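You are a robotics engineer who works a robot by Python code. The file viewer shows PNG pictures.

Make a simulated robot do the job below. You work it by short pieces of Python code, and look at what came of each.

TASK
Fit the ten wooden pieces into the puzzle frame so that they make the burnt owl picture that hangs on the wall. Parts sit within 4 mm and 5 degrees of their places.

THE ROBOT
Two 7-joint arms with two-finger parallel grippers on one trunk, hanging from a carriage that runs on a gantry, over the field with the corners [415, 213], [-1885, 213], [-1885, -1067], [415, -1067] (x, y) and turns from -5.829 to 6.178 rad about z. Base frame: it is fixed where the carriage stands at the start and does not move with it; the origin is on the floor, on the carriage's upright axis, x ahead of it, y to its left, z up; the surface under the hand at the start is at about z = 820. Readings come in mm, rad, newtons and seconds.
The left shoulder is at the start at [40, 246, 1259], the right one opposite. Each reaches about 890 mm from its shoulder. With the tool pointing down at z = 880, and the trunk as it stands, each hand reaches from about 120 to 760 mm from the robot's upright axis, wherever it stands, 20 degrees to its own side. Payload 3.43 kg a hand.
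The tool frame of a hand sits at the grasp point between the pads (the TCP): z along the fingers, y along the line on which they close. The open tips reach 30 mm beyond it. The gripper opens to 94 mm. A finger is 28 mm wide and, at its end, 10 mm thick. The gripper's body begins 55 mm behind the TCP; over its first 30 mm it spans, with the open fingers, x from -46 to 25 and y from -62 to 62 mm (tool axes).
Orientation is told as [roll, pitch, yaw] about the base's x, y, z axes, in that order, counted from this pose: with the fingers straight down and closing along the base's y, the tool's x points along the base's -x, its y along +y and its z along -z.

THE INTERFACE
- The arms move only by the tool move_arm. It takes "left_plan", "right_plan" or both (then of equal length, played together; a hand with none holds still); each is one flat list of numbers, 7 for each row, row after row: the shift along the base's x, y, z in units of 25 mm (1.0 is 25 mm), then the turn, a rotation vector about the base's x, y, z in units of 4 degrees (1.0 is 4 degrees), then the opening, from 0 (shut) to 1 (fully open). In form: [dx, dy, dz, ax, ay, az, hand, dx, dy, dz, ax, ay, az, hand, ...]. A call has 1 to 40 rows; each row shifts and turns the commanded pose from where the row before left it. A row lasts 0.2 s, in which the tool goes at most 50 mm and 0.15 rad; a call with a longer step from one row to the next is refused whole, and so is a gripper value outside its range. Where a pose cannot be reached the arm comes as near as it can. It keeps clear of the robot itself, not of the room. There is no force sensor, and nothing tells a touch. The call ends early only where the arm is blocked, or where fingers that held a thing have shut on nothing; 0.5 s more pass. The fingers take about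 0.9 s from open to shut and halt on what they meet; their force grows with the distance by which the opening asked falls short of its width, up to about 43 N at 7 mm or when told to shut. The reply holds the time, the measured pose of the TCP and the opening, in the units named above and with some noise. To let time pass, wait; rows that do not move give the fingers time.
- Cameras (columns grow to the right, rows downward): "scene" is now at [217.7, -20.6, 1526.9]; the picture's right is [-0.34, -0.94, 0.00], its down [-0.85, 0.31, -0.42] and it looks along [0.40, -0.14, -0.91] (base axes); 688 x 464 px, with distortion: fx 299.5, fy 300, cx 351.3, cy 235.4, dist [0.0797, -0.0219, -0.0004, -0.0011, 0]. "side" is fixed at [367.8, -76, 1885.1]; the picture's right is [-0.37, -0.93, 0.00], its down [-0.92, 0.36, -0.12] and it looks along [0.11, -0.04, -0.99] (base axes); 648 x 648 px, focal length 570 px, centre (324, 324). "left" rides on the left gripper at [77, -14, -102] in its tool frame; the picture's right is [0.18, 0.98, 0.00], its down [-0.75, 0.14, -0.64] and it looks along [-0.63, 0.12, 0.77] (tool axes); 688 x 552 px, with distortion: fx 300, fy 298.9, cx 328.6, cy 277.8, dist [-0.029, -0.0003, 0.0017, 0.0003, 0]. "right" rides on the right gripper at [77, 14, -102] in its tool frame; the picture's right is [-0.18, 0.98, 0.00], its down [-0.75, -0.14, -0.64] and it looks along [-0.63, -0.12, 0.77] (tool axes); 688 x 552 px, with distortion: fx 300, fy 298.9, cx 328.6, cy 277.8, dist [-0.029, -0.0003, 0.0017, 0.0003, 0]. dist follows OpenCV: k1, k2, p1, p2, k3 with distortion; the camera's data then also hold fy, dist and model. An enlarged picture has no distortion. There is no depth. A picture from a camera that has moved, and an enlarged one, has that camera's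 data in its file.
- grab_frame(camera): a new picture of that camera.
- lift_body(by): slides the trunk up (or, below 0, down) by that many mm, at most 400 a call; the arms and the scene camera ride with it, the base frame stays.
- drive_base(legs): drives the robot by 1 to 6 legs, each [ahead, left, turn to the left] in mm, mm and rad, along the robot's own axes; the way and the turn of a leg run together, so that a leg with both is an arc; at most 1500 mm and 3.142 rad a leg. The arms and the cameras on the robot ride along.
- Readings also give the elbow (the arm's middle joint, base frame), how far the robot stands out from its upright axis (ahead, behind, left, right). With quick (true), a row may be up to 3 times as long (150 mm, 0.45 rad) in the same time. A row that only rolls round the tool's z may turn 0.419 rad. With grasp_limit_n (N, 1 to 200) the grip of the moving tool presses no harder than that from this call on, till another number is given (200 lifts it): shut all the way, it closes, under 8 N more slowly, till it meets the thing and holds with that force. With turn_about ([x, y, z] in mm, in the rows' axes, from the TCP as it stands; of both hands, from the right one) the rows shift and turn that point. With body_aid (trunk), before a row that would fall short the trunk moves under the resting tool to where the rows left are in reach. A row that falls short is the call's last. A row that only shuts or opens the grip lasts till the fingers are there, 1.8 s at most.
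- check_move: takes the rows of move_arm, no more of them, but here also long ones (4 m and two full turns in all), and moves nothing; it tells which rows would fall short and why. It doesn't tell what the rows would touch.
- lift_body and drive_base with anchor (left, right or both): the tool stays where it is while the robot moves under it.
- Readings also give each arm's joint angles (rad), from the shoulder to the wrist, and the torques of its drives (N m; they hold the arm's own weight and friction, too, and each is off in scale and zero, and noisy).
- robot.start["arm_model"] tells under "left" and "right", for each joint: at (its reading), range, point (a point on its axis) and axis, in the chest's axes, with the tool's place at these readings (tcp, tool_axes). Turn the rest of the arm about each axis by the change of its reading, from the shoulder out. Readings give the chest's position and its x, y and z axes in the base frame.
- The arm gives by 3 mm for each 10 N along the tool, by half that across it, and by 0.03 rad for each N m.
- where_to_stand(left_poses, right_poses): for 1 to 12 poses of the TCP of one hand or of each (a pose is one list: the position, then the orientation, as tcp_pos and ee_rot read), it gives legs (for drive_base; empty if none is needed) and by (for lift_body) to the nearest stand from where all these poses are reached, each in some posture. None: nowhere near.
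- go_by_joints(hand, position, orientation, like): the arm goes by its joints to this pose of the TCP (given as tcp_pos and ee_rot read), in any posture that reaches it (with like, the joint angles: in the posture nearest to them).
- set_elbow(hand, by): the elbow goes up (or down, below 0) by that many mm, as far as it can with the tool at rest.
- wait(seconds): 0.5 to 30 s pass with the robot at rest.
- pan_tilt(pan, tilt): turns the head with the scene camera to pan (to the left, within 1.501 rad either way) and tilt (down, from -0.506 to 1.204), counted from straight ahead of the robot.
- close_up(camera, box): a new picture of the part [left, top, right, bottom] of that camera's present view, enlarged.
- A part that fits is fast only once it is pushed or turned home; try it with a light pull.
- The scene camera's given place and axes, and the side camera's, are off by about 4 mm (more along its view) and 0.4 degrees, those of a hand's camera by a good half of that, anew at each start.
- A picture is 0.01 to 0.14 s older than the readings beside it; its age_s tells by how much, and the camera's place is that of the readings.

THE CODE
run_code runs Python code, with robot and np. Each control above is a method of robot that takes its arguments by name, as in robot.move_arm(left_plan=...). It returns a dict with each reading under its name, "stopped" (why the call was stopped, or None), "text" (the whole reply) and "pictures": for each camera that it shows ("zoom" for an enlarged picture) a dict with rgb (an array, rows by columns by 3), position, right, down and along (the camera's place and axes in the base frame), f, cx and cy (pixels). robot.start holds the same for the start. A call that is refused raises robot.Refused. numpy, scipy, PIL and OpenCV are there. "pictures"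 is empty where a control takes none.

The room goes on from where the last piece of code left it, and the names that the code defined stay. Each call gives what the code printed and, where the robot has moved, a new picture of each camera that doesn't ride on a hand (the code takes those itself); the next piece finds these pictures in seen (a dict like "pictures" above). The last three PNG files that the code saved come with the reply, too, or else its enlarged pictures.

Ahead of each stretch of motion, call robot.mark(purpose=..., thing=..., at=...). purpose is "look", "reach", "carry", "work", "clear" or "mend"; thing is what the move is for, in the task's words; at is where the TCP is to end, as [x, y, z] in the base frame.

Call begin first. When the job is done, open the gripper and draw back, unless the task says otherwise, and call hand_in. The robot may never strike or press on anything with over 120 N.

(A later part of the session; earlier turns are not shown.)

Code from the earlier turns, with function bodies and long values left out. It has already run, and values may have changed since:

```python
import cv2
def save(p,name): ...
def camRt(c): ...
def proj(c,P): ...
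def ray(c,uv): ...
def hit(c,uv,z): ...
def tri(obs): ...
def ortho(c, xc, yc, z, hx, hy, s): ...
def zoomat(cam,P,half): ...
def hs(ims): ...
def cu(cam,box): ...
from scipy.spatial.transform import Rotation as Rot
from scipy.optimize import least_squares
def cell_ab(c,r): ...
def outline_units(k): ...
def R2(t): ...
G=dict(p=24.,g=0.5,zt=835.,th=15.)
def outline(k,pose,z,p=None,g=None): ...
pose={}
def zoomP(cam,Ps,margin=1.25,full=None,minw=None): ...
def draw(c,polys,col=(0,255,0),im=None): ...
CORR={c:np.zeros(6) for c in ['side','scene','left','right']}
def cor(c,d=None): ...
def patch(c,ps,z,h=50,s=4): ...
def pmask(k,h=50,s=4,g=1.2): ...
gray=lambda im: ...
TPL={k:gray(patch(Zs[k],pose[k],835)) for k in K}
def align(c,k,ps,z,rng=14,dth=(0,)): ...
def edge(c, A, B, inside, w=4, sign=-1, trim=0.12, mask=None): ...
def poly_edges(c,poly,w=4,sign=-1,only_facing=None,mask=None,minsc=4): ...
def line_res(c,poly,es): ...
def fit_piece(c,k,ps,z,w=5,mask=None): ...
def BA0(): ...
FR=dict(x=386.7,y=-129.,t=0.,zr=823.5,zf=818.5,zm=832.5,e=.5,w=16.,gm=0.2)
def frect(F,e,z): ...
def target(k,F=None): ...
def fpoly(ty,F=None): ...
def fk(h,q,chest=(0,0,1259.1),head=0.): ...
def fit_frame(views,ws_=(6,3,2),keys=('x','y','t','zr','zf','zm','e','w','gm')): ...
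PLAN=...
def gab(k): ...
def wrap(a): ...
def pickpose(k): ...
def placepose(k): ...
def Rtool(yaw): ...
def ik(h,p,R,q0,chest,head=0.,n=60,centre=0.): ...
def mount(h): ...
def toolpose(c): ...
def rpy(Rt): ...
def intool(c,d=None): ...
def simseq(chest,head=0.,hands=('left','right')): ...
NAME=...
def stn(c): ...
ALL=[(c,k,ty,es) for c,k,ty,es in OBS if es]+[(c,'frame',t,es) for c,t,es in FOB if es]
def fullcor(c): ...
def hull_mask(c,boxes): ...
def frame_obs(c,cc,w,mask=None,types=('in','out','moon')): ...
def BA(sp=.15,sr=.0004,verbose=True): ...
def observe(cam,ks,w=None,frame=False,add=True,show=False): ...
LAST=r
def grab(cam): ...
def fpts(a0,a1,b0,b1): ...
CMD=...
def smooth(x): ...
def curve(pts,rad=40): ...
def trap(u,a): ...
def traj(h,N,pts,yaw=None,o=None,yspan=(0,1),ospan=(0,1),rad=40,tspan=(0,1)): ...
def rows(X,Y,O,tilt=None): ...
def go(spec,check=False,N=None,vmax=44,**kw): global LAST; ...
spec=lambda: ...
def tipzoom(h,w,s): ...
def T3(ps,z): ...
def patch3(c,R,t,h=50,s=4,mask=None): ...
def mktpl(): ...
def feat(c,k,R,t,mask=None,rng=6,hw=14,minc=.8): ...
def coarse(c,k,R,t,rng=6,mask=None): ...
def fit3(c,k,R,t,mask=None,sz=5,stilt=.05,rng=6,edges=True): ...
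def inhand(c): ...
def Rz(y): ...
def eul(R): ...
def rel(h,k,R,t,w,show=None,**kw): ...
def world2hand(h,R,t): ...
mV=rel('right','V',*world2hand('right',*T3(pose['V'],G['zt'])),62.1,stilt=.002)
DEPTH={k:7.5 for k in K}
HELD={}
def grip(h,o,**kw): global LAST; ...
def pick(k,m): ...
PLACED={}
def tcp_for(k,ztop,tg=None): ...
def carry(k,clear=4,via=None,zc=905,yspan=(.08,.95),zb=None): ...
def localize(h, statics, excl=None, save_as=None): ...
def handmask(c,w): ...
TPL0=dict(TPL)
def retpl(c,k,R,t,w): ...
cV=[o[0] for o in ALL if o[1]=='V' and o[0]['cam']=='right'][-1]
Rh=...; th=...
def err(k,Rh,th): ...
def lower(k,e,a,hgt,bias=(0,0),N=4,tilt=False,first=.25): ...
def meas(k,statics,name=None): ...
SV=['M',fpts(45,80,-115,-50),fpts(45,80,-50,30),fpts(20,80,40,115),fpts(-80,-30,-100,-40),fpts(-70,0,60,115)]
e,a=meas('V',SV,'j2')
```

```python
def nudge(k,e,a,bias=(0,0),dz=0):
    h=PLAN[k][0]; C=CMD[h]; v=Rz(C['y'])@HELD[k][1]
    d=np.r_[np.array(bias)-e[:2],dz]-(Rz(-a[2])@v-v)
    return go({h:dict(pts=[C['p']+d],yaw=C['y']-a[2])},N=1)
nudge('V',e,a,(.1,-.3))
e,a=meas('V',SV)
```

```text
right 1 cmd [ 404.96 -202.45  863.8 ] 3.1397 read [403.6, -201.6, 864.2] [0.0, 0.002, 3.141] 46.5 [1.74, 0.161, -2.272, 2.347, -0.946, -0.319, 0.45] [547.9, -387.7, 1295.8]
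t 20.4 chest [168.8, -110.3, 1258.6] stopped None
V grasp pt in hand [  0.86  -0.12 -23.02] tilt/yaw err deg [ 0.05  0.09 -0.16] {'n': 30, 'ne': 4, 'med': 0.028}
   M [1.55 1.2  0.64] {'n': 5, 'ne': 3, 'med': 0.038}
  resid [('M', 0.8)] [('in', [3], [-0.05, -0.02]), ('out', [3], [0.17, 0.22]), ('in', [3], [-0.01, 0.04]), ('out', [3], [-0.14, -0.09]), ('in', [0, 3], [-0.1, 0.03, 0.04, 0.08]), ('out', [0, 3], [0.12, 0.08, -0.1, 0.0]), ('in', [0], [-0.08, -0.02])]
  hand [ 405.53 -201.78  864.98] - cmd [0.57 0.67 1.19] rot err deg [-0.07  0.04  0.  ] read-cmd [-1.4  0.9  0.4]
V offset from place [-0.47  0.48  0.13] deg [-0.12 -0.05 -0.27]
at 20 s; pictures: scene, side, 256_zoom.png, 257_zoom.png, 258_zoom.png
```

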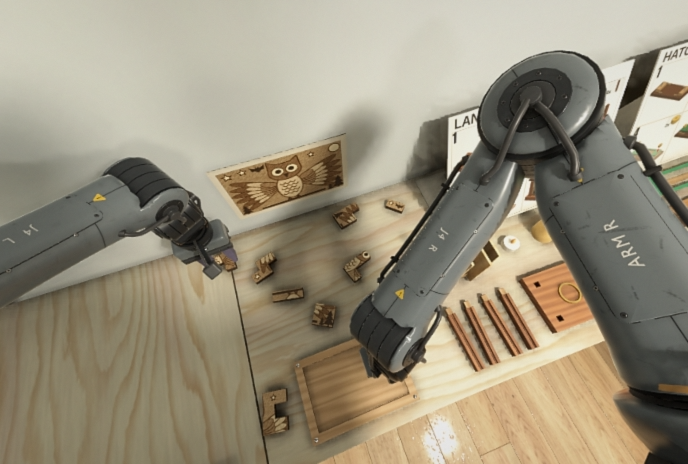

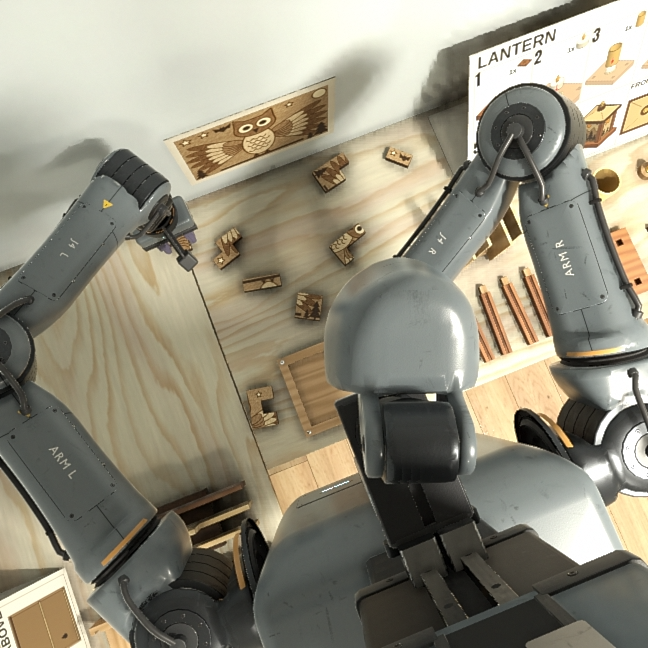

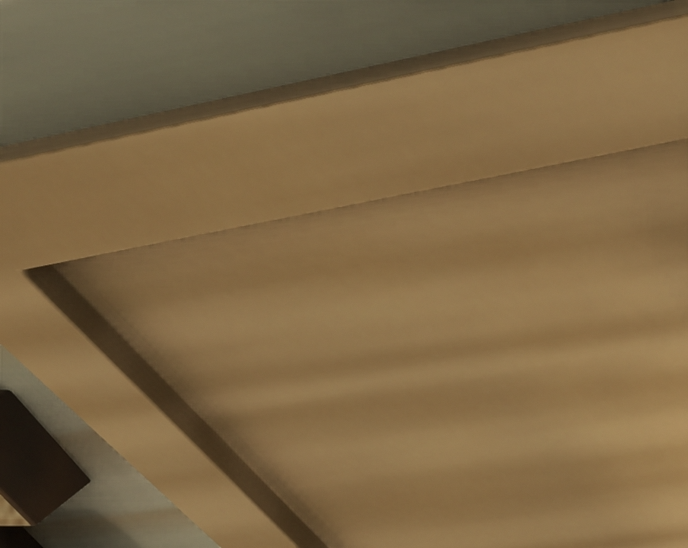

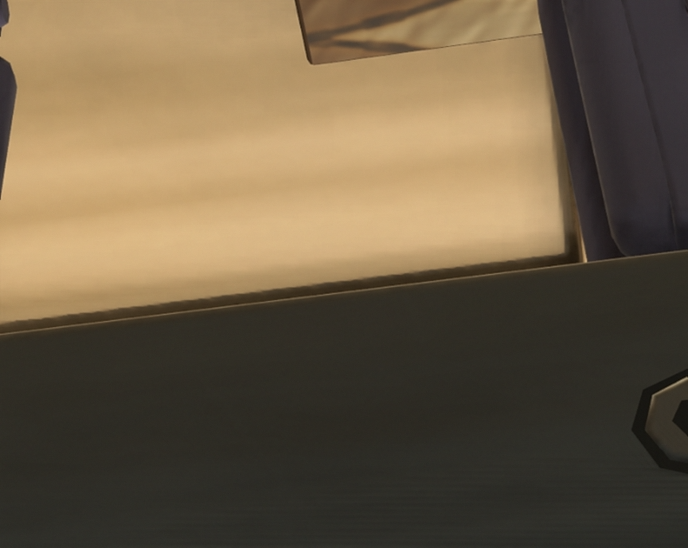

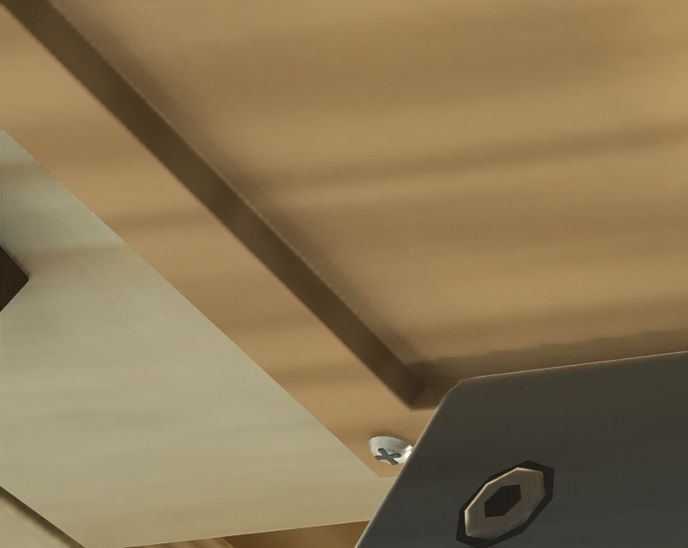

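```python
def release(k,o):
    h=PLAN[k][0]; robot.mark(purpose='clear',thing=NAME[k],at=(CMD[h]['p']+[0,0,35]).round(1).tolist()); grip(h,o); PLACED[k]=target(k)
def reach_spec(k,zc=910,via=None,zh=886,**kw):
    h=PLAN[k][0]; a,y=pickpose(k); C=CMD[h]
    d=dict(pts=([np.r_[C['p'][:2],zc]] if C['p'][2]<880 else [])+(via or [])+[np.r_[a,zc],np.r_[a,zh]],yaw=y,o=PLAN[k][3]+13,yspan=(.1,.95),ospan=(.35,1),rad=35); d.update(kw); return d
def mark_reach(k): robot.mark(purpose='reach',thing=NAME[k],at=np.r_[pickpose(k)[0],864-DEPTH[k]].round(1).tolist())
def hover(k):
    h=PLAN[k][0]; w=LAST[h+'_opening']; TPL[k]=TPL0[k]
    m=rel(h,k,*world2hand(h,*T3(pose[k],G['zt'])),w,stilt=.004)
    c=zoomP(h,outline(k,[0,0,0],0)@m[0].T+m[1],full=inhand(grab(h)),margin=1.2); retpl(c,k,m[0],m[1],w)
    save(hs([grab(h),draw(inhand(c),[outline(k,[0,0,0],0)@m[0].T+m[1]])]),'hover_%s.png'%k); return m
def survey(name,ks=None):
    # placed pieces against the frame, by the scene camera
    full=grab('scene'); frs=[zoomP('scene',P,full=cor(full),margin=1.05) for P in (fpts(-80,80,-115,0),fpts(-80,80,0,115))]; d=np.zeros(6)
    for wd in (4,2):
        fo=[]
        for c in frs:
            cc=cor(c,CORR['scene']+d); fo+=frame_obs(c,cc,wd,None,('out','moon'))
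        s=least_squares(lambda d:np.concatenate([line_res(cor(o[0],CORR['scene']+d),fpoly(o[2]),o[3])/.3 for o in fo]+[d/np.r_[[.5]*3,[.002]*3]]),d,loss='cauchy',x_scale=[1,1,1,.002,.002,.002]); d=s.x
    for k in ks or PLACED:
        T=T3(PLACED[k],FR['zm']); c=zoomP('scene',outline(k,PLACED[k],FR['zm']),full=cor(full)); tp=TPL[k]; TPL[k]=TPL0[k]
        R,t,inf,_,_=fit3(cor(c,CORR['scene']+d),k,*T,sz=.05,stilt=.001,rng=4); TPL[k]=tp
        ps=np.r_[t[:2],eul(R)[2]]; print(k,'in frame: off',(ps-target(k))[:2].round(2),np.degrees(ps[2]-FR['t']).round(2),inf)
        if inf['n']>=8 and inf['med']<.08: PLACED[k]=ps
    c=zoomP('scene',fpoly('out'),full=cor(full),margin=1.02); save(ortho(cor(c,CORR['scene']+d),FR['x'],FR['y'],FR['zm'],82,118,3.5),name)
release('V',60)
mark_reach('P'); go({'right':reach_spec('P')},vmax=36)
survey('s1.png'); mP=hover('P')
```

```text
opening 60.4 t 21.2 None
right 27 cmd [ 740.8  -242.34  886.  ] 0.2148 read [741.6, -243.0, 884.9] [-0.004, 0.003, 0.209] 60.4 [1.607, 0.271, -2.026, 1.227, -1.162, 0.178, 2.342] [541.2, -421.5, 1257.3]
t 26.9 chest [168.8, -110.5, 1258.8] stopped None
V in frame: off [ 0.05 -0.33] -0.19 {'n': 42, 'ne': 6, 'med': 0.015}
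P grasp pt in hand [ -0.87   0.78 -51.  ] tilt/yaw err deg [ 0.38 -0.14  0.42] {'n': 108, 'ne': 4, 'med': 0.023}
at 27 s; pictures: scene, side, s1.png, hover_P.png
```

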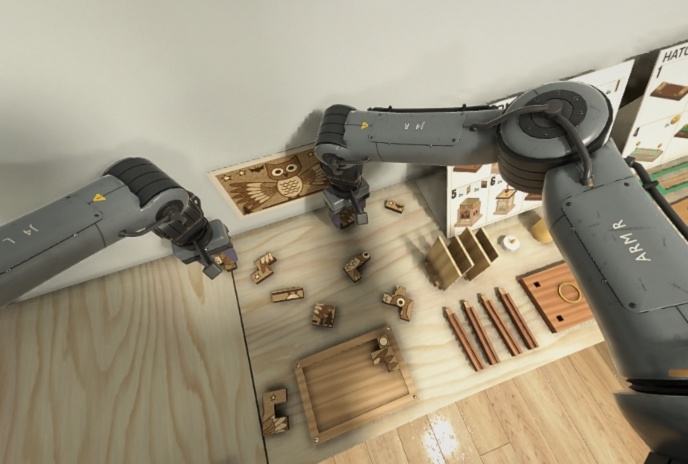

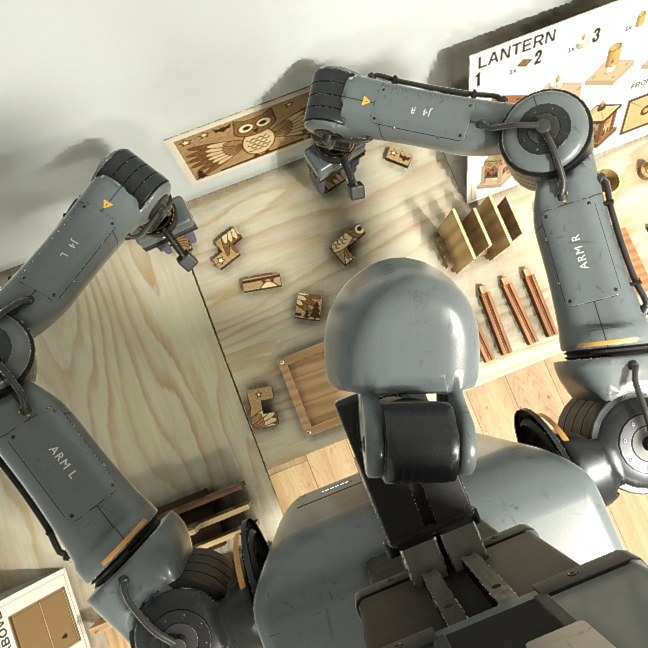

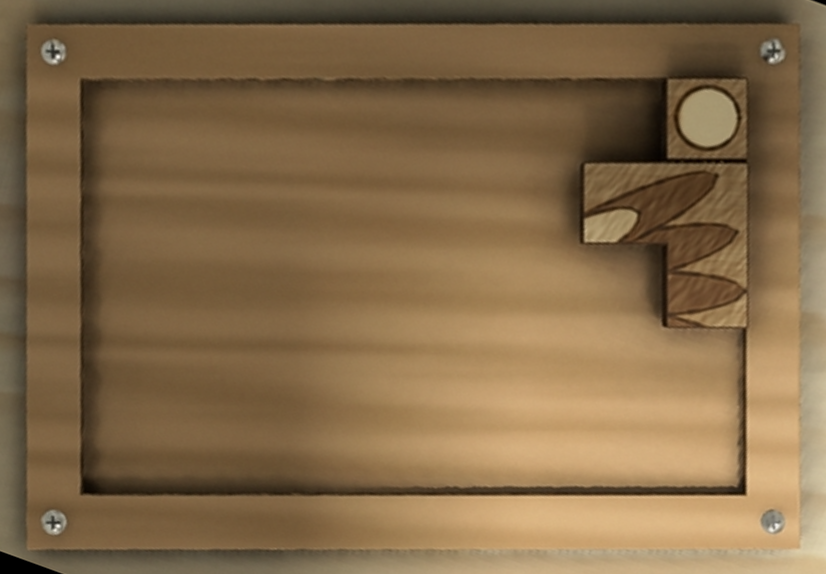

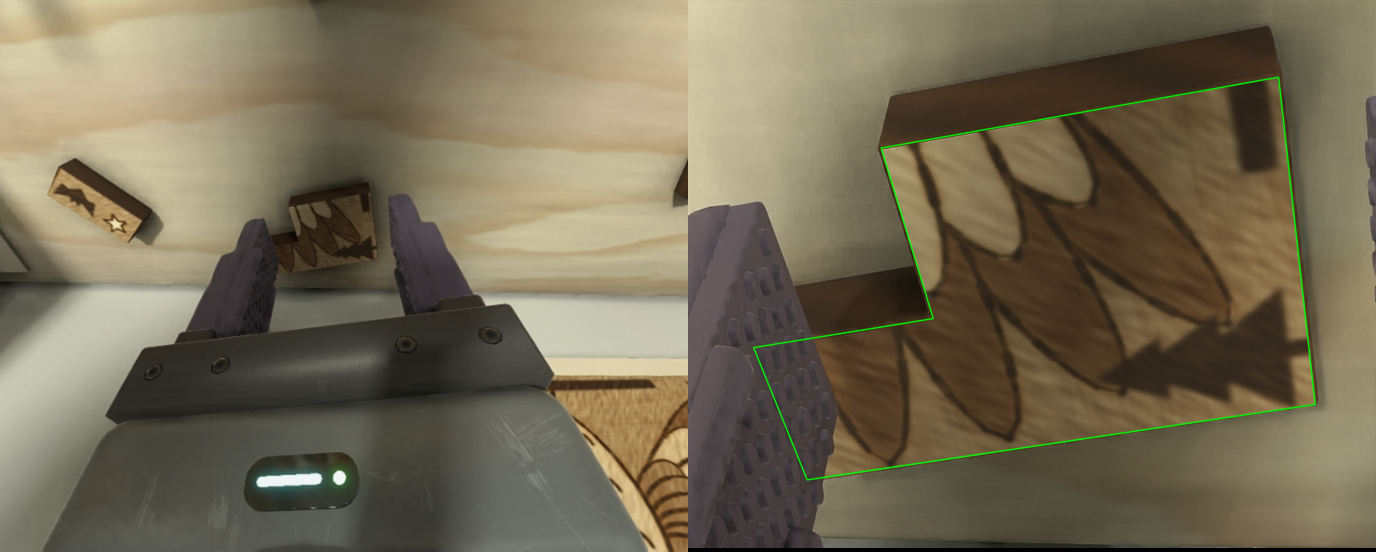

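```python
pick('P',mP)
assert 45<LAST['right_opening']<48 and abs(HELD['P'][2][2]+22.5)<1.5
carry('P',clear=4,zb=FR['zr'])
SP=['V',fpts(-80,-40,40,115),fpts(-80,-45,-30,40),fpts(-80,-45,-100,-30),fpts(10,80,60,115),fpts(45,80,-30,60)]
e,a=meas('P',SP,'k1')
```

```text
right 4 cmd [ 739.78 -241.77  857.5 ] 0.222 read [738.9, -242.3, 855.5] [-0.003, 0.0, 0.22] 60.4 [1.557, 0.253, -2.04, 1.182, -1.127, 0.159, 2.318] [541.7, -417.7, 1238.2]
t 28.2 chest [168.8, -110.5, 1258.8] stopped None
opening 46.6 t 29.5 None
P grasp pt in hand [ -0.06  -0.13 -23.01] tilt/yaw err deg [ 0.46 -0.23 -0.01] {'n': 94, 'ne': 2, 'med': 0.02}
right 21 cmd [349.46 -74.6  873.41] 1.5711 read [348.9, -75.1, 871.4] [-0.002, 0.001, 1.567] 46.6 [1.567, -0.209, -2.011, 2.149, -1.199, -0.237, 2.313] [535.5, -260.9, 1244.5]
t 34.0 chest [168.8, -110.2, 1261.0] stopped None
P grasp pt in hand [ -0.03  -0.1  -23.02] tilt/yaw err deg [ 0.39 -0.09 -0.09] {'n': 82, 'ne': 2, 'med': 0.021}
   V [ 1.   -0.25  0.  ] {'n': 0, 'ne': 0, 'med': 0.0}
  resid [] [('in', [1], [0.09, 0.09]), ('in', [1], [0.0, 0.03]), ('out', [1], [-0.06, -0.07]), ('in', [1, 3], [-0.13, -0.0, -0.03, 0.13]), ('out', [1, 3], [0.1, -0.02, 0.1, 0.09]), ('in', [0, 3], [0.0, -0.02, -0.09, -0.09]), ('in', [3], [-0.07, -0.01]), ('out', [3], [0.03, 0.01])]
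  hand [350.08 -73.73 872.69] - cmd [ 0.61  0.87 -0.72] rot err deg [-0.17  0.16 -0.22] read-cmd [-0.6 -0.5 -2. ]
P offset from place [0.63 0.78 7.74] deg [-0.07  0.54 -0.31]
at 34 s; pictures: scene, side, held_P.png, k1a.png, k1b.png
```

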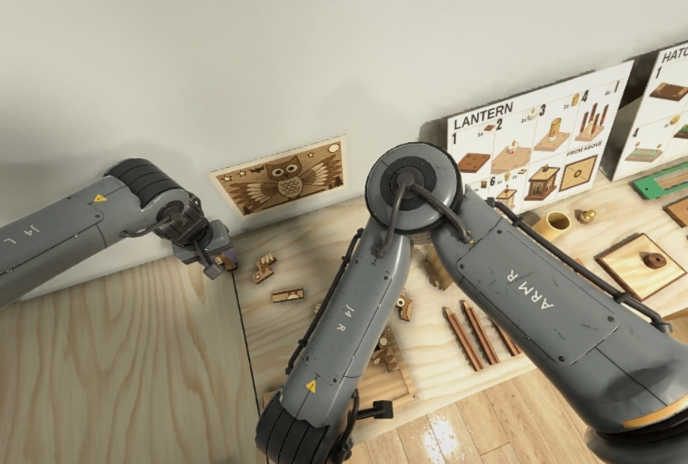

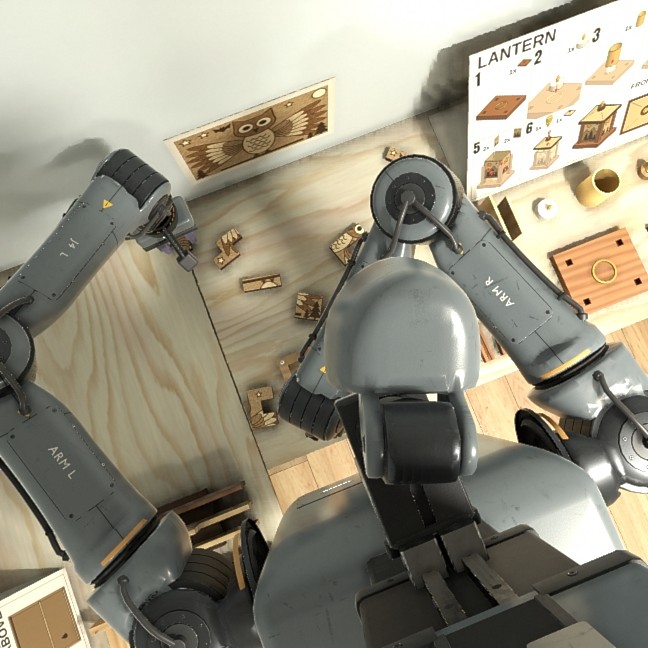

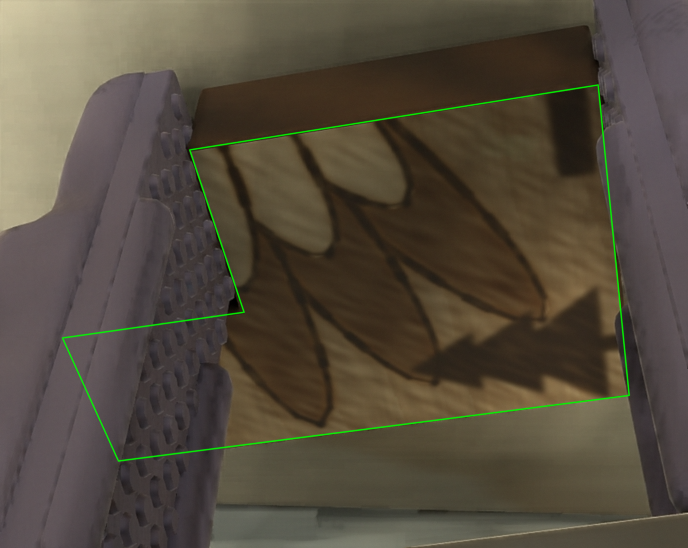

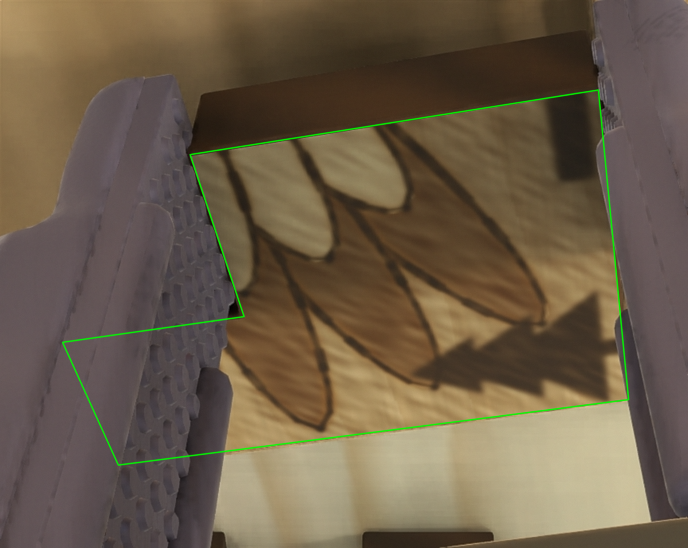

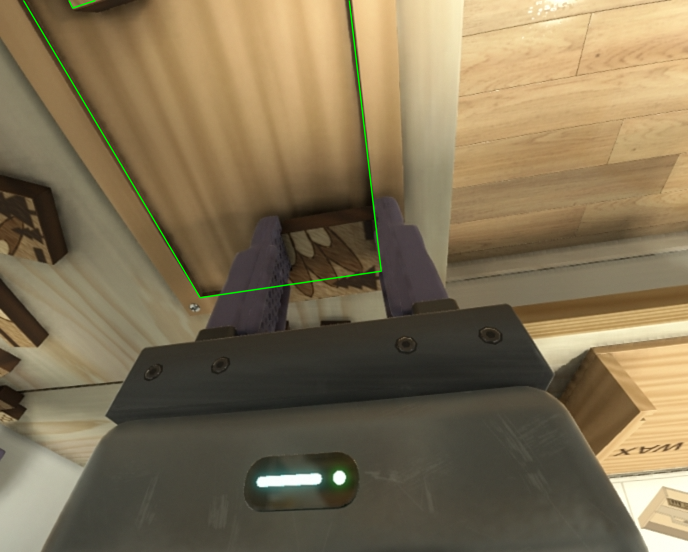

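```python
SP=['O']+SP[1:]+[fpts(35,78,85,114)]
Rh,th=localize('right',SP,'P'); e,a=err('P',Rh,th)
def inworld(c,Rh,th):
    o=inhand(c)
    for kk in ('right','down','along'): o[kk]=Rh@o[kk]
    o['position']=Rh@o['position']+th; return o
c=zoomP('right',fpts(35,78,85,114),full=cor(grab('right'))); c2=zoomP('right',outline('V',PLACED['V'],842)[2:3],full=cor(grab('right')))
save(hs([draw(inworld(c,Rh,th),[fpoly('in'),fpoly('out'),outline('V',PLACED['V'],FR['zm'])]) for c in (c,c2)]),'k2.png')
```

```text
O [0.37 0.09 0.43] {'n': 53, 'ne': 2, 'med': 0.019}
  resid [('O', 0.2)] [('in', [1], [0.16, 0.16]), ('in', [1], [0.06, 0.06]), ('out', [1], [-0.06, -0.14]), ('in', [1, 3], [-0.07, 0.06, -0.03, 0.17]), ('out', [1, 3], [0.08, -0.07, 0.19, 0.19]), ('in', [0, 3], [-0.03, -0.05, -0.03, -0.03]), ('in', [3], [-0.12, 0.03]), ('out', [3], [0.11, 0.1]), ('in', [0, 3], [-0.06, -0.04, -0.01, -0.01])]
  hand [349.8  -74.04 872.4 ] - cmd [ 0.33  0.56 -1.01] rot err deg [-0.07 -0.13 -0.22] read-cmd [-0.6 -0.5 -2. ]
P offset from place [0.46 0.52 7.52] deg [ 0.02  0.26 -0.31]
at 34 s; pictures: k2.png
```

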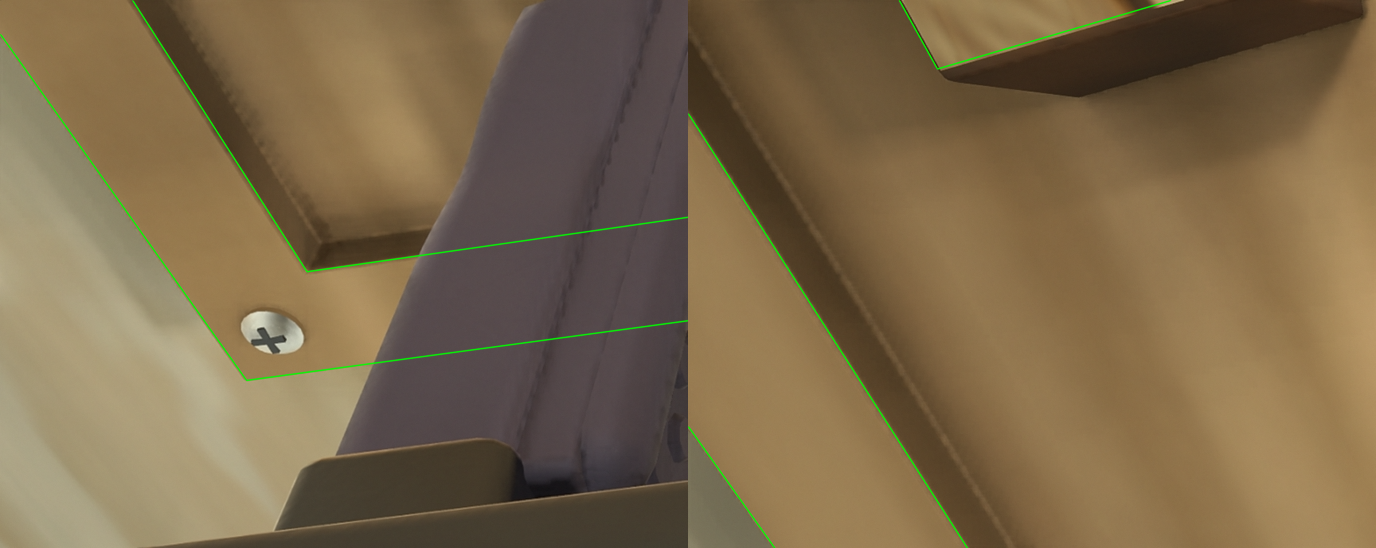

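```python
lower('P',e,a,-.2,bias=(0,-.1),N=4,first=.15)
e,a=meas('P',SP,'k3')
```

```text
right 4 cmd [349.1  -75.25 865.69] 1.5765 read [348.9, -75.1, 865.4] [-0.002, 0.001, 1.576] 46.6 [1.555, -0.211, -2.03, 2.138, -1.19, -0.251, 2.297] [534.0, -262.3, 1241.5]
t 35.0 chest [168.8, -110.2, 1261.0] stopped None
P grasp pt in hand [ -0.04  -0.1  -23.03] tilt/yaw err deg [ 0.44 -0.35 -0.12] {'n': 82, 'ne': 2, 'med': 0.021}
   O [-0.02 -0.27  1.1 ] {'n': 31, 'ne': 1, 'med': 0.019}
  resid [('O', 0.2)] [('in', [1], [0.09, 0.09]), ('in', [1], [0.04, 0.11]), ('out', [1], [-0.1, -0.16]), ('in', [1, 3], [-0.05, 0.09, -0.07, 0.16]), ('out', [1, 3], [0.04, -0.06, 0.2, 0.2]), ('in', [0, 3], [-0.03, -0.03, -0.03, -0.03]), ('in', [3], [-0.15, 0.02]), ('out', [3], [0.07, 0.12]), ('in', [0, 3], [-0.06, -0.06, -0.01, -0.01])]
  hand [349.17 -74.73 865.38] - cmd [ 0.07  0.52 -0.32] rot err deg [-0.1  -0.15 -0.11] read-cmd [-0.2  0.2 -0.3]
P offset from place [-0.29 -0.14  0.55] deg [0.25 0.28 0.09]
at 35 s; pictures: scene, side, k3a.png, k3b.png
```

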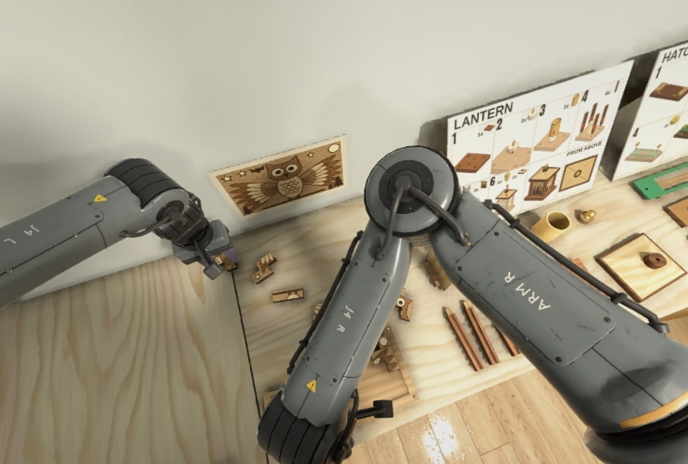

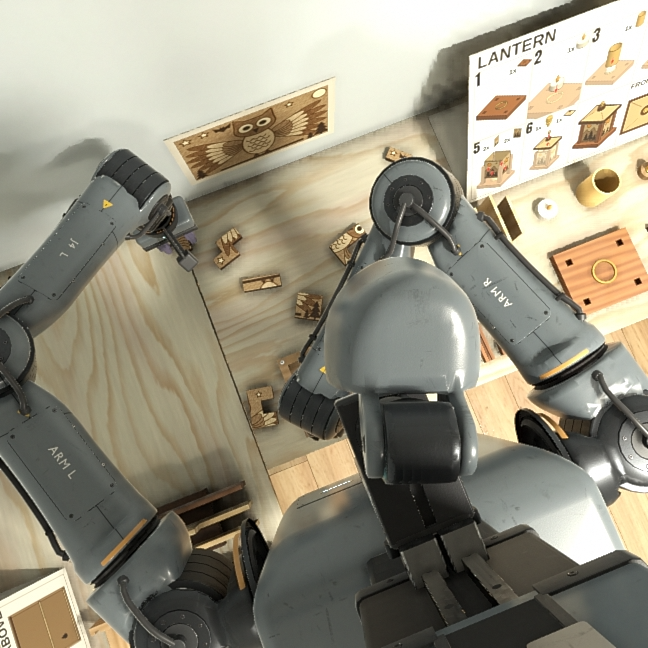

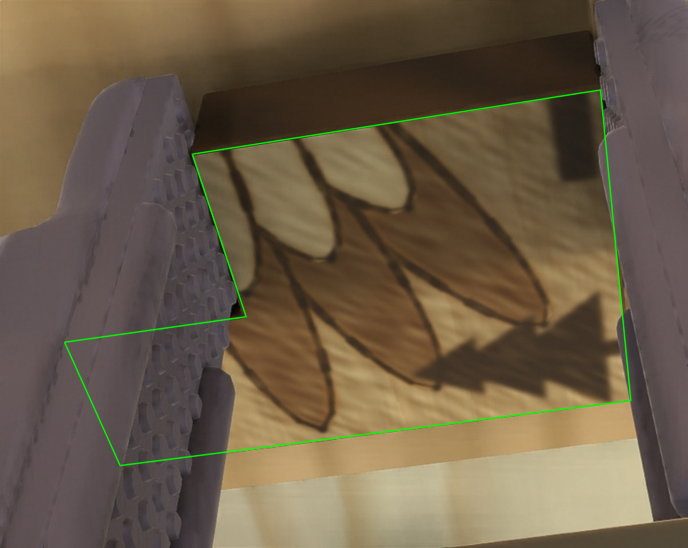

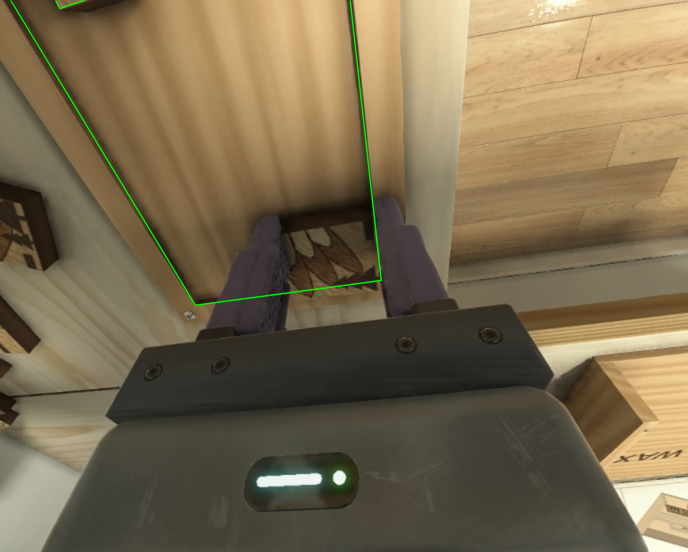

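```python
release('P',56)
mark_reach('I2'); go({'right':reach_spec('I2',zc=915,zh=890)},vmax=36)
survey('s2.png'); mT=hover('T')
save(hs([zoomP('scene',[[640,-340,830],[760,-520,1050]]),zoomP('side',[[640,-340,830],[760,-520,1130]],minw=110),grab('right')]),'l1.png')
```

```text
opening 55.5 t 36.0 None
right 24 cmd [ 731.03 -390.59  890.  ] 0.8127 read [730.3, -390.0, 889.6] [0.005, 0.002, 0.811] 35.8 [1.698, 0.581, -2.145, 1.375, -1.094, 0.199, 1.567] [504.4, -520.9, 1278.1]
t 41.1 chest [169.2, -110.8, 1258.1] stopped None
V in frame: off [ 0.04 -0.35] -0.18 {'n': 42, 'ne': 6, 'med': 0.016}
P in frame: off [-0.43 -0.3 ] 0.08 {'n': 118, 'ne': 6, 'med': 0.02}
T grasp pt in hand [ -0.94   0.06 -66.53] tilt/yaw err deg [-0.25  0.02  0.23] {'n': 66, 'ne': 7, 'med': 0.022}
at 41 s; pictures: scene, side, s2.png, hover_T.png
```

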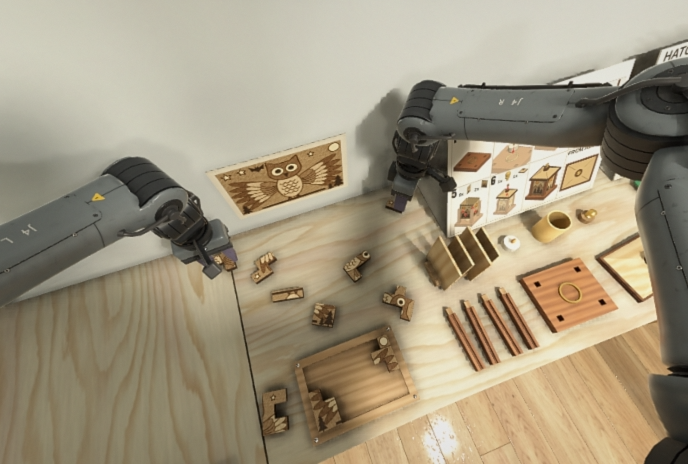

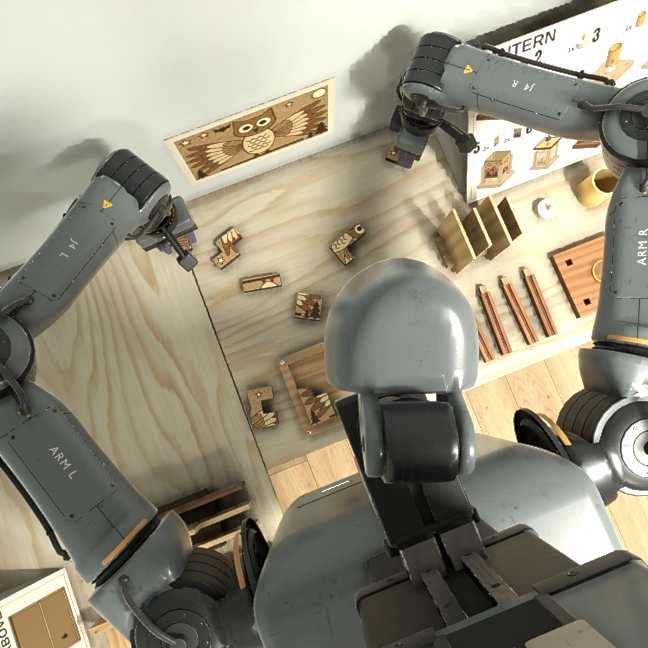

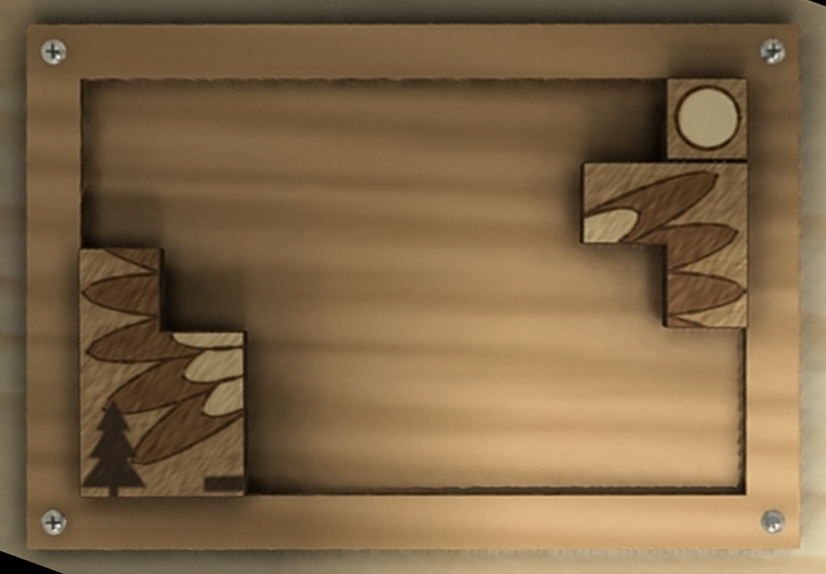

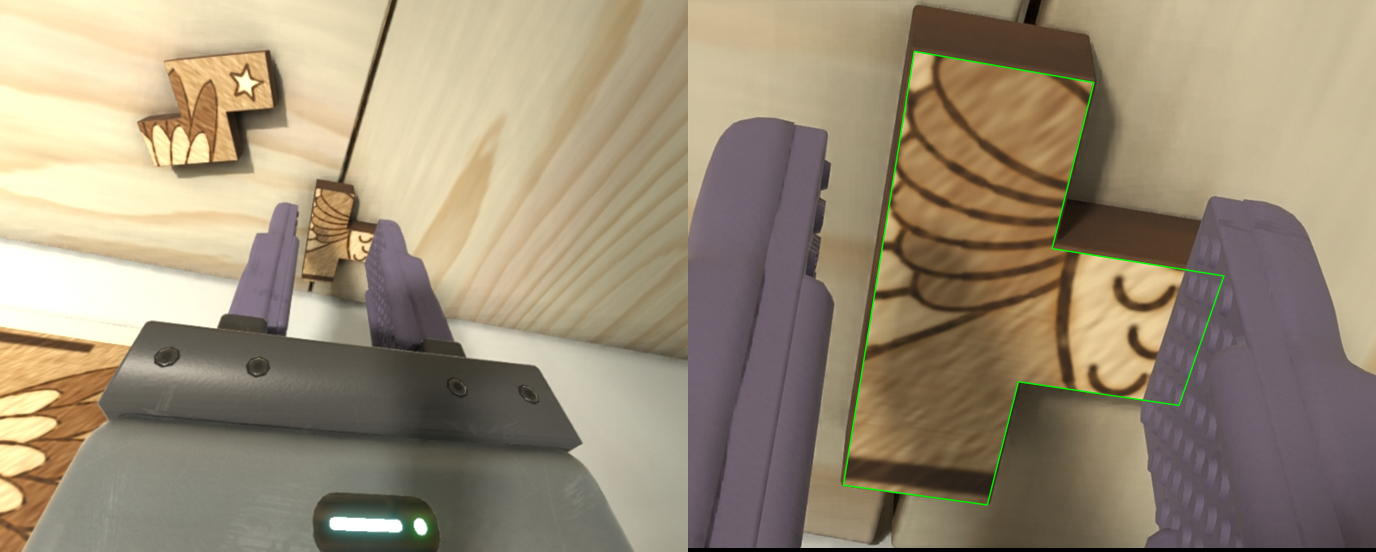

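```python
pick('T',mT)
assert 21<LAST['left_opening']<24 and abs(HELD['T'][2][2]+22.5)<1.5
carry('T',clear=3)
TPL['P']=TPL0['P'];TPL['V']=TPL0['V']
S_T=['P','V','M',fpts(45,80,-50,30),fpts(45,80,30,115),fpts(-30,50,85,115)]
e,a=meas('T',S_T,'m1')
```

```text
left 6 cmd [723.6   68.43 855.97] 0.0668 read [723.4, 68.0, 856.8] [0.003, 0.0, 0.069] 37.6 [1.616, 0.38, -2.133, 1.34, -1.051, 0.161, 2.632] [535.8, 236.5, 1257.3]
t 42.6 chest [169.5, -109.5, 1259.1] stopped None
opening 22.6 t 44.1 None
T grasp pt in hand [  0.53   0.22 -23.56] tilt/yaw err deg [-0.27 -0.62 -0.25] {'n': 13, 'ne': 3, 'med': 0.018}
left 29 cmd [390.62 -93.92 882.12] -3.1371 read [392.9, -94.4, 881.1] [-0.003, -0.001, -3.139] 22.7 [1.862, -0.126, -2.204, 2.265, -0.866, -0.161, 0.672] [535.7, 68.0, 1335.9]
t 50.3 chest [171.3, -112.0, 1256.9] stopped None
T grasp pt in hand [  0.68   0.28 -23.84] tilt/yaw err deg [ 0.07 -0.78 -0.27] {'n': 15, 'ne': 3, 'med': 0.017}
   P [ 0.35 -0.02  0.33] {'n': 60, 'ne': 1, 'med': 0.015}
   V [ 0.51 -0.08 -0.05] {'n': 41, 'ne': 4, 'med': 0.027}
   M [ 0.52 -0.47 -0.51] {'n': 6, 'ne': 3, 'med': 0.025}
  resid [('P', 0.2), ('V', 0.3), ('M', 0.8)] [('in', [3], [0.02, -0.03]), ('out', [3], [-0.09, -0.12]), ('in', [0, 3], [-0.1, -0.1, -0.05, -0.05]), ('out', [0, 3], [-0.21, -0.25, -0.07, 0.14]), ('in', [0, 3], [-0.14, -0.07, 0.05, 0.04]), ('out', [0], [-0.2, -0.28])]
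  hand [392.53 -94.3  882.09] - cmd [ 1.91 -0.37 -0.02] rot err deg [ 0.1   0.08 -0.02] read-cmd [ 2.3 -0.5 -1. ]
T offset from place [ 1.73 -0.37 16.84] deg [ 0.03  0.86 -0.04]
at 50 s; pictures: scene, side, held_T.png, m1a.png, m1b.png
```

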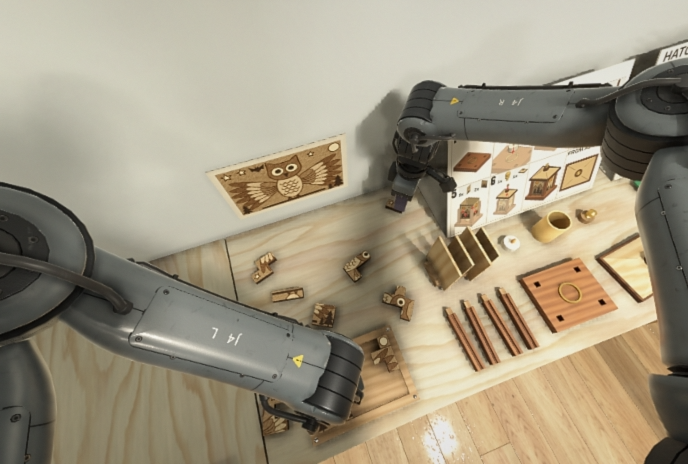

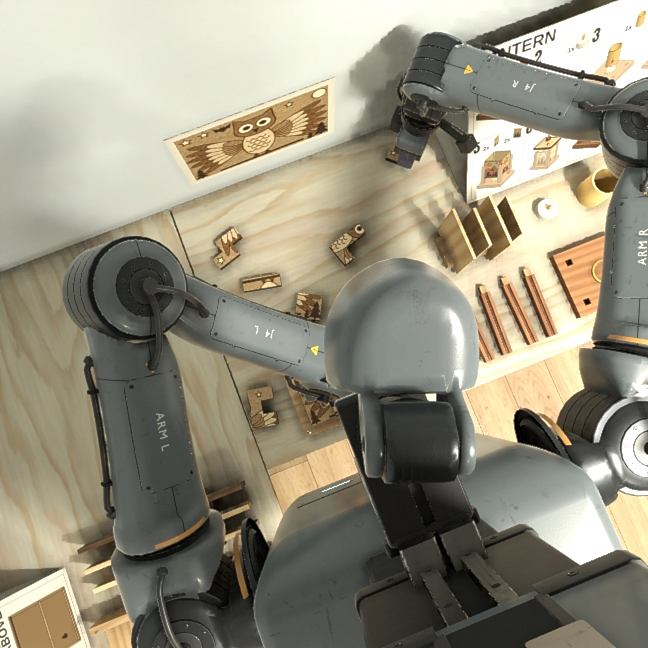

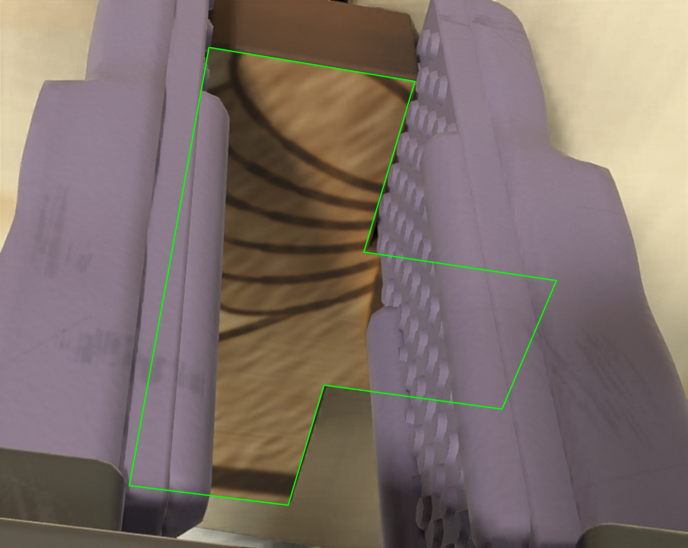

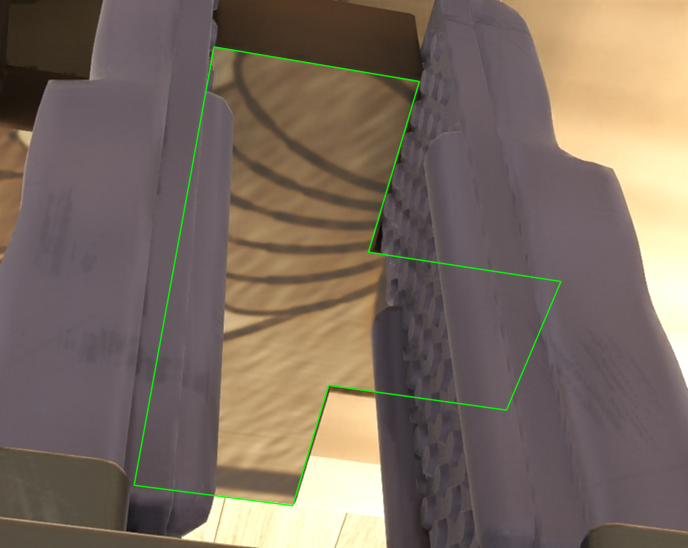

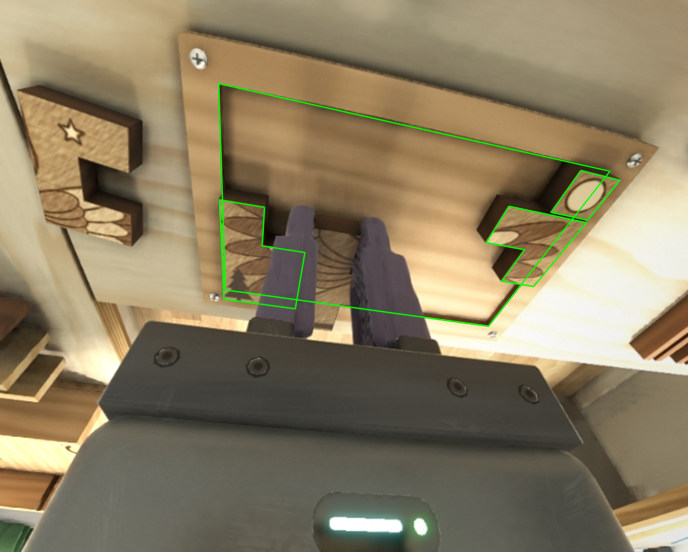

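```python
def fit3(c,k,R,t,mask=None,sz=5,stilt=.05,rng=6,edges=True,piv=np.zeros(3)):
    if rng: t,sc=coarse(c,k,R,t,rng,mask)
    R0_,t0_=R,t; x=np.zeros(6); o0=outline(k,[0,0,0],0)
    def un(x):
        R=R0_@Rot.from_rotvec(x[3:]).as_matrix(); return R,t0_+R0_@(x[:3]+piv)-R@piv
    ppm=c['f']/np.linalg.norm(t-c['position'])
    for it in range(3):
        F=feat(c,k,*un(x),mask,rng=8 if it==0 else 3); R,t=un(x)
        es=poly_edges(c,o0@R.T+t,max(1.5,.3*ppm),mask=mask,minsc=6) if (it and edges) else []
        def f(x):
            R,t=un(x); r=np.r_[(proj(c,F[:,:3]@R.T+t)-F[:,3:]).ravel()/(.07*ppm),line_res(c,o0@R.T+t,es)/(.05*ppm)]
            return np.r_[np.sign(r)*1.5*np.sqrt(np.log1p((r/1.5)**2)) if it else r/3,x[2]/sz,x[3:5]/stilt,x[:2]/50,x[5]]
        s=least_squares(f,x,x_scale=[1,1,1,.02,.02,.02]); x=s.x
    return (*un(x),dict(n=len(F),ne=len(es),med=round(float(np.median(np.abs(s.fun))*.07),3)),F,es)
def held_prior(k,m):
    Rn=Rot.from_euler('xyz',[*m[3][:2],0]).as_matrix()@Rz(-np.radians(PLAN[k][1])); return Rn,np.array([0,0,DEPTH[k]-30.3])-Rn@np.r_[gab(k),0]
HELD0={}
def pick(k,m):
    h=PLAN[k][0]; R,t,g,e=m; C=CMD[h]
    P=C['p']+Rz(C['y'])@(g+[0,0,30-DEPTH[k]])
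    robot.mark(purpose='reach',thing=NAME[k],at=P.round(1).tolist())
    go({h:dict(pts=[P+[0,0,14],P],yaw=C['y']+e[2],yspan=(0,.6))},vmax=12)
    r=grip(h,0,grasp_limit_n=20)
    HELD0[k]=HELD[k]=rel(h,k,*held_prior(k,m),r[h+'_opening'],'held_%s.png'%k,stilt=.002,sz=.6,rng=3,piv=np.r_[gab(k),-4])
def meas(k,statics,name=None):
    h=PLAN[k][0]; HELD[k]=rel(h,k,*HELD0[k][:2],LAST[h+'_opening'],name and name+'a.png',rng=2,sz=.05,stilt=.02,piv=np.r_[gab(k),-4])
    Rh,th=localize(h,statics,k,name and name+'b.png'); return err(k,Rh,th)
for i in range(2): HELD0['T']=rel('left','T',*held_prior('T',mT),22.7,stilt=.002,sz=.6,rng=3,piv=np.r_[gab('T'),-4])
S_T=['U']+S_T
e,a=meas('T',S_T,'m2')
```

```text
T grasp pt in hand [ -0.27   0.08 -22.33] tilt/yaw err deg [-0.22 -0.06 -0.25] {'n': 15, 'ne': 3, 'med': 0.027}
T grasp pt in hand [ -0.27   0.09 -22.33] tilt/yaw err deg [-0.23 -0.06 -0.26] {'n': 15, 'ne': 3, 'med': 0.027}
T grasp pt in hand [ -0.28   0.08 -22.34] tilt/yaw err deg [-0.08 -0.07 -0.26] {'n': 15, 'ne': 3, 'med': 0.025}
   U [ 0.2  -0.04  0.64] {'n': 130, 'ne': 5, 'med': 0.015}
   P [ 0.36 -0.02  0.35] {'n': 60, 'ne': 1, 'med': 0.015}
   V [ 0.51 -0.07 -0.05] {'n': 41, 'ne': 4, 'med': 0.026}
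   M [ 0.53 -0.44 -0.48] {'n': 6, 'ne': 3, 'med': 0.028}
  resid [('U', 0.2), ('P', 0.3), ('V', 0.3), ('M', 0.7)] [('in', [3], [0.0, 0.0]), ('out', [3], [-0.09, -0.09]), ('in', [0, 3], [-0.14, -0.08, 0.0, 0.0]), ('out', [0, 3], [-0.25, -0.25, -0.01, 0.24]), ('in', [0, 3], [-0.17, -0.08, 0.09, 0.09]), ('out', [0], [-0.22, -0.26])]
  hand [392.58 -94.32 882.11] - cmd [ 1.96 -0.4  -0.  ] rot err deg [ 0.11  0.1  -0.04] read-cmd [ 2.3 -0.5 -1. ]
T offset from place [ 2.72 -0.19 18.  ] deg [ 0.19  0.16 -0.05]
at 50 s; pictures: m2a.png, m2b.png
```

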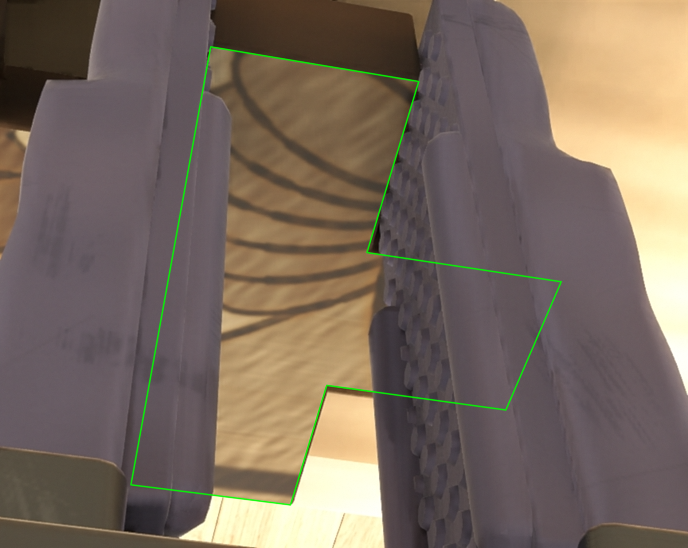

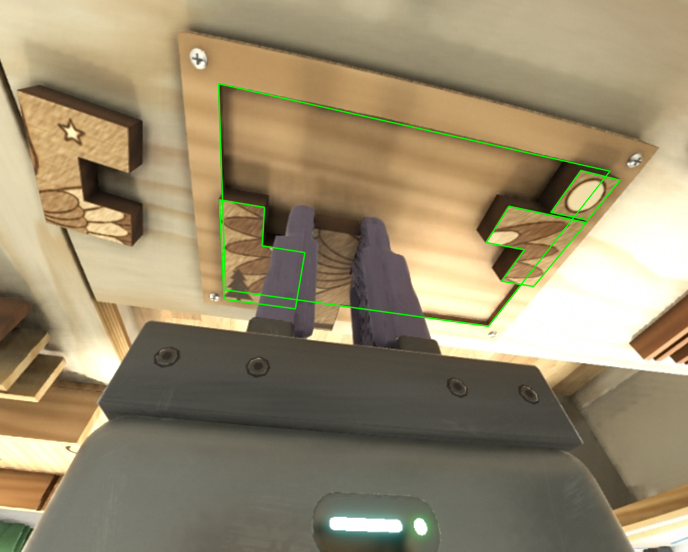

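```python
lower('T',e,a,6.,bias=(.1,-.6),first=.15)
e,a=meas('T',S_T,'m3')
```

```text
left 4 cmd [388.   -94.31 870.12] -3.1361 read [388.8, -94.6, 870.1] [-0.003, -0.002, -3.139] 22.7 [1.784, -0.112, -2.201, 2.241, -0.916, -0.201, 0.649] [539.7, 71.6, 1311.6]
t 51.3 chest [169.9, -110.7, 1258.8] stopped None
T grasp pt in hand [ -0.27   0.09 -22.34] tilt/yaw err deg [-0.61 -0.09 -0.24] {'n': 14, 'ne': 3, 'med': 0.025}
   U [ 1.43 -1.   -0.62] {'n': 126, 'ne': 5, 'med': 0.015}
   P [ 1.4  -0.93 -0.95] {'n': 63, 'ne': 2, 'med': 0.015}
   V [ 1.43 -1.   -1.11] {'n': 42, 'ne': 4, 'med': 0.025}
   M [ 1.43 -1.49 -1.55] {'n': 6, 'ne': 3, 'med': 0.021}
  resid [('U', 0.2), ('P', 0.3), ('V', 0.3), ('M', 0.7)] [('in', [3], [0.0, 0.0]), ('out', [3], [-0.1, -0.1]), ('in', [0, 3], [-0.16, -0.08, 0.06, 0.05]), ('out', [0, 3], [-0.28, -0.28, -0.02, 0.26]), ('in', [0, 3], [-0.2, -0.09, 0.1, 0.17]), ('out', [0], [-0.23, -0.29])]
  hand [389.37 -94.96 870.35] - cmd [ 1.37 -0.65  0.23] rot err deg [ 0.1   0.19 -0.09] read-cmd [ 0.8 -0.3 -0. ]
T offset from place [-0.53 -0.85  6.24] deg [ 0.71  0.28 -0.03]
at 51 s; pictures: scene, side, m3a.png, m3b.png
```

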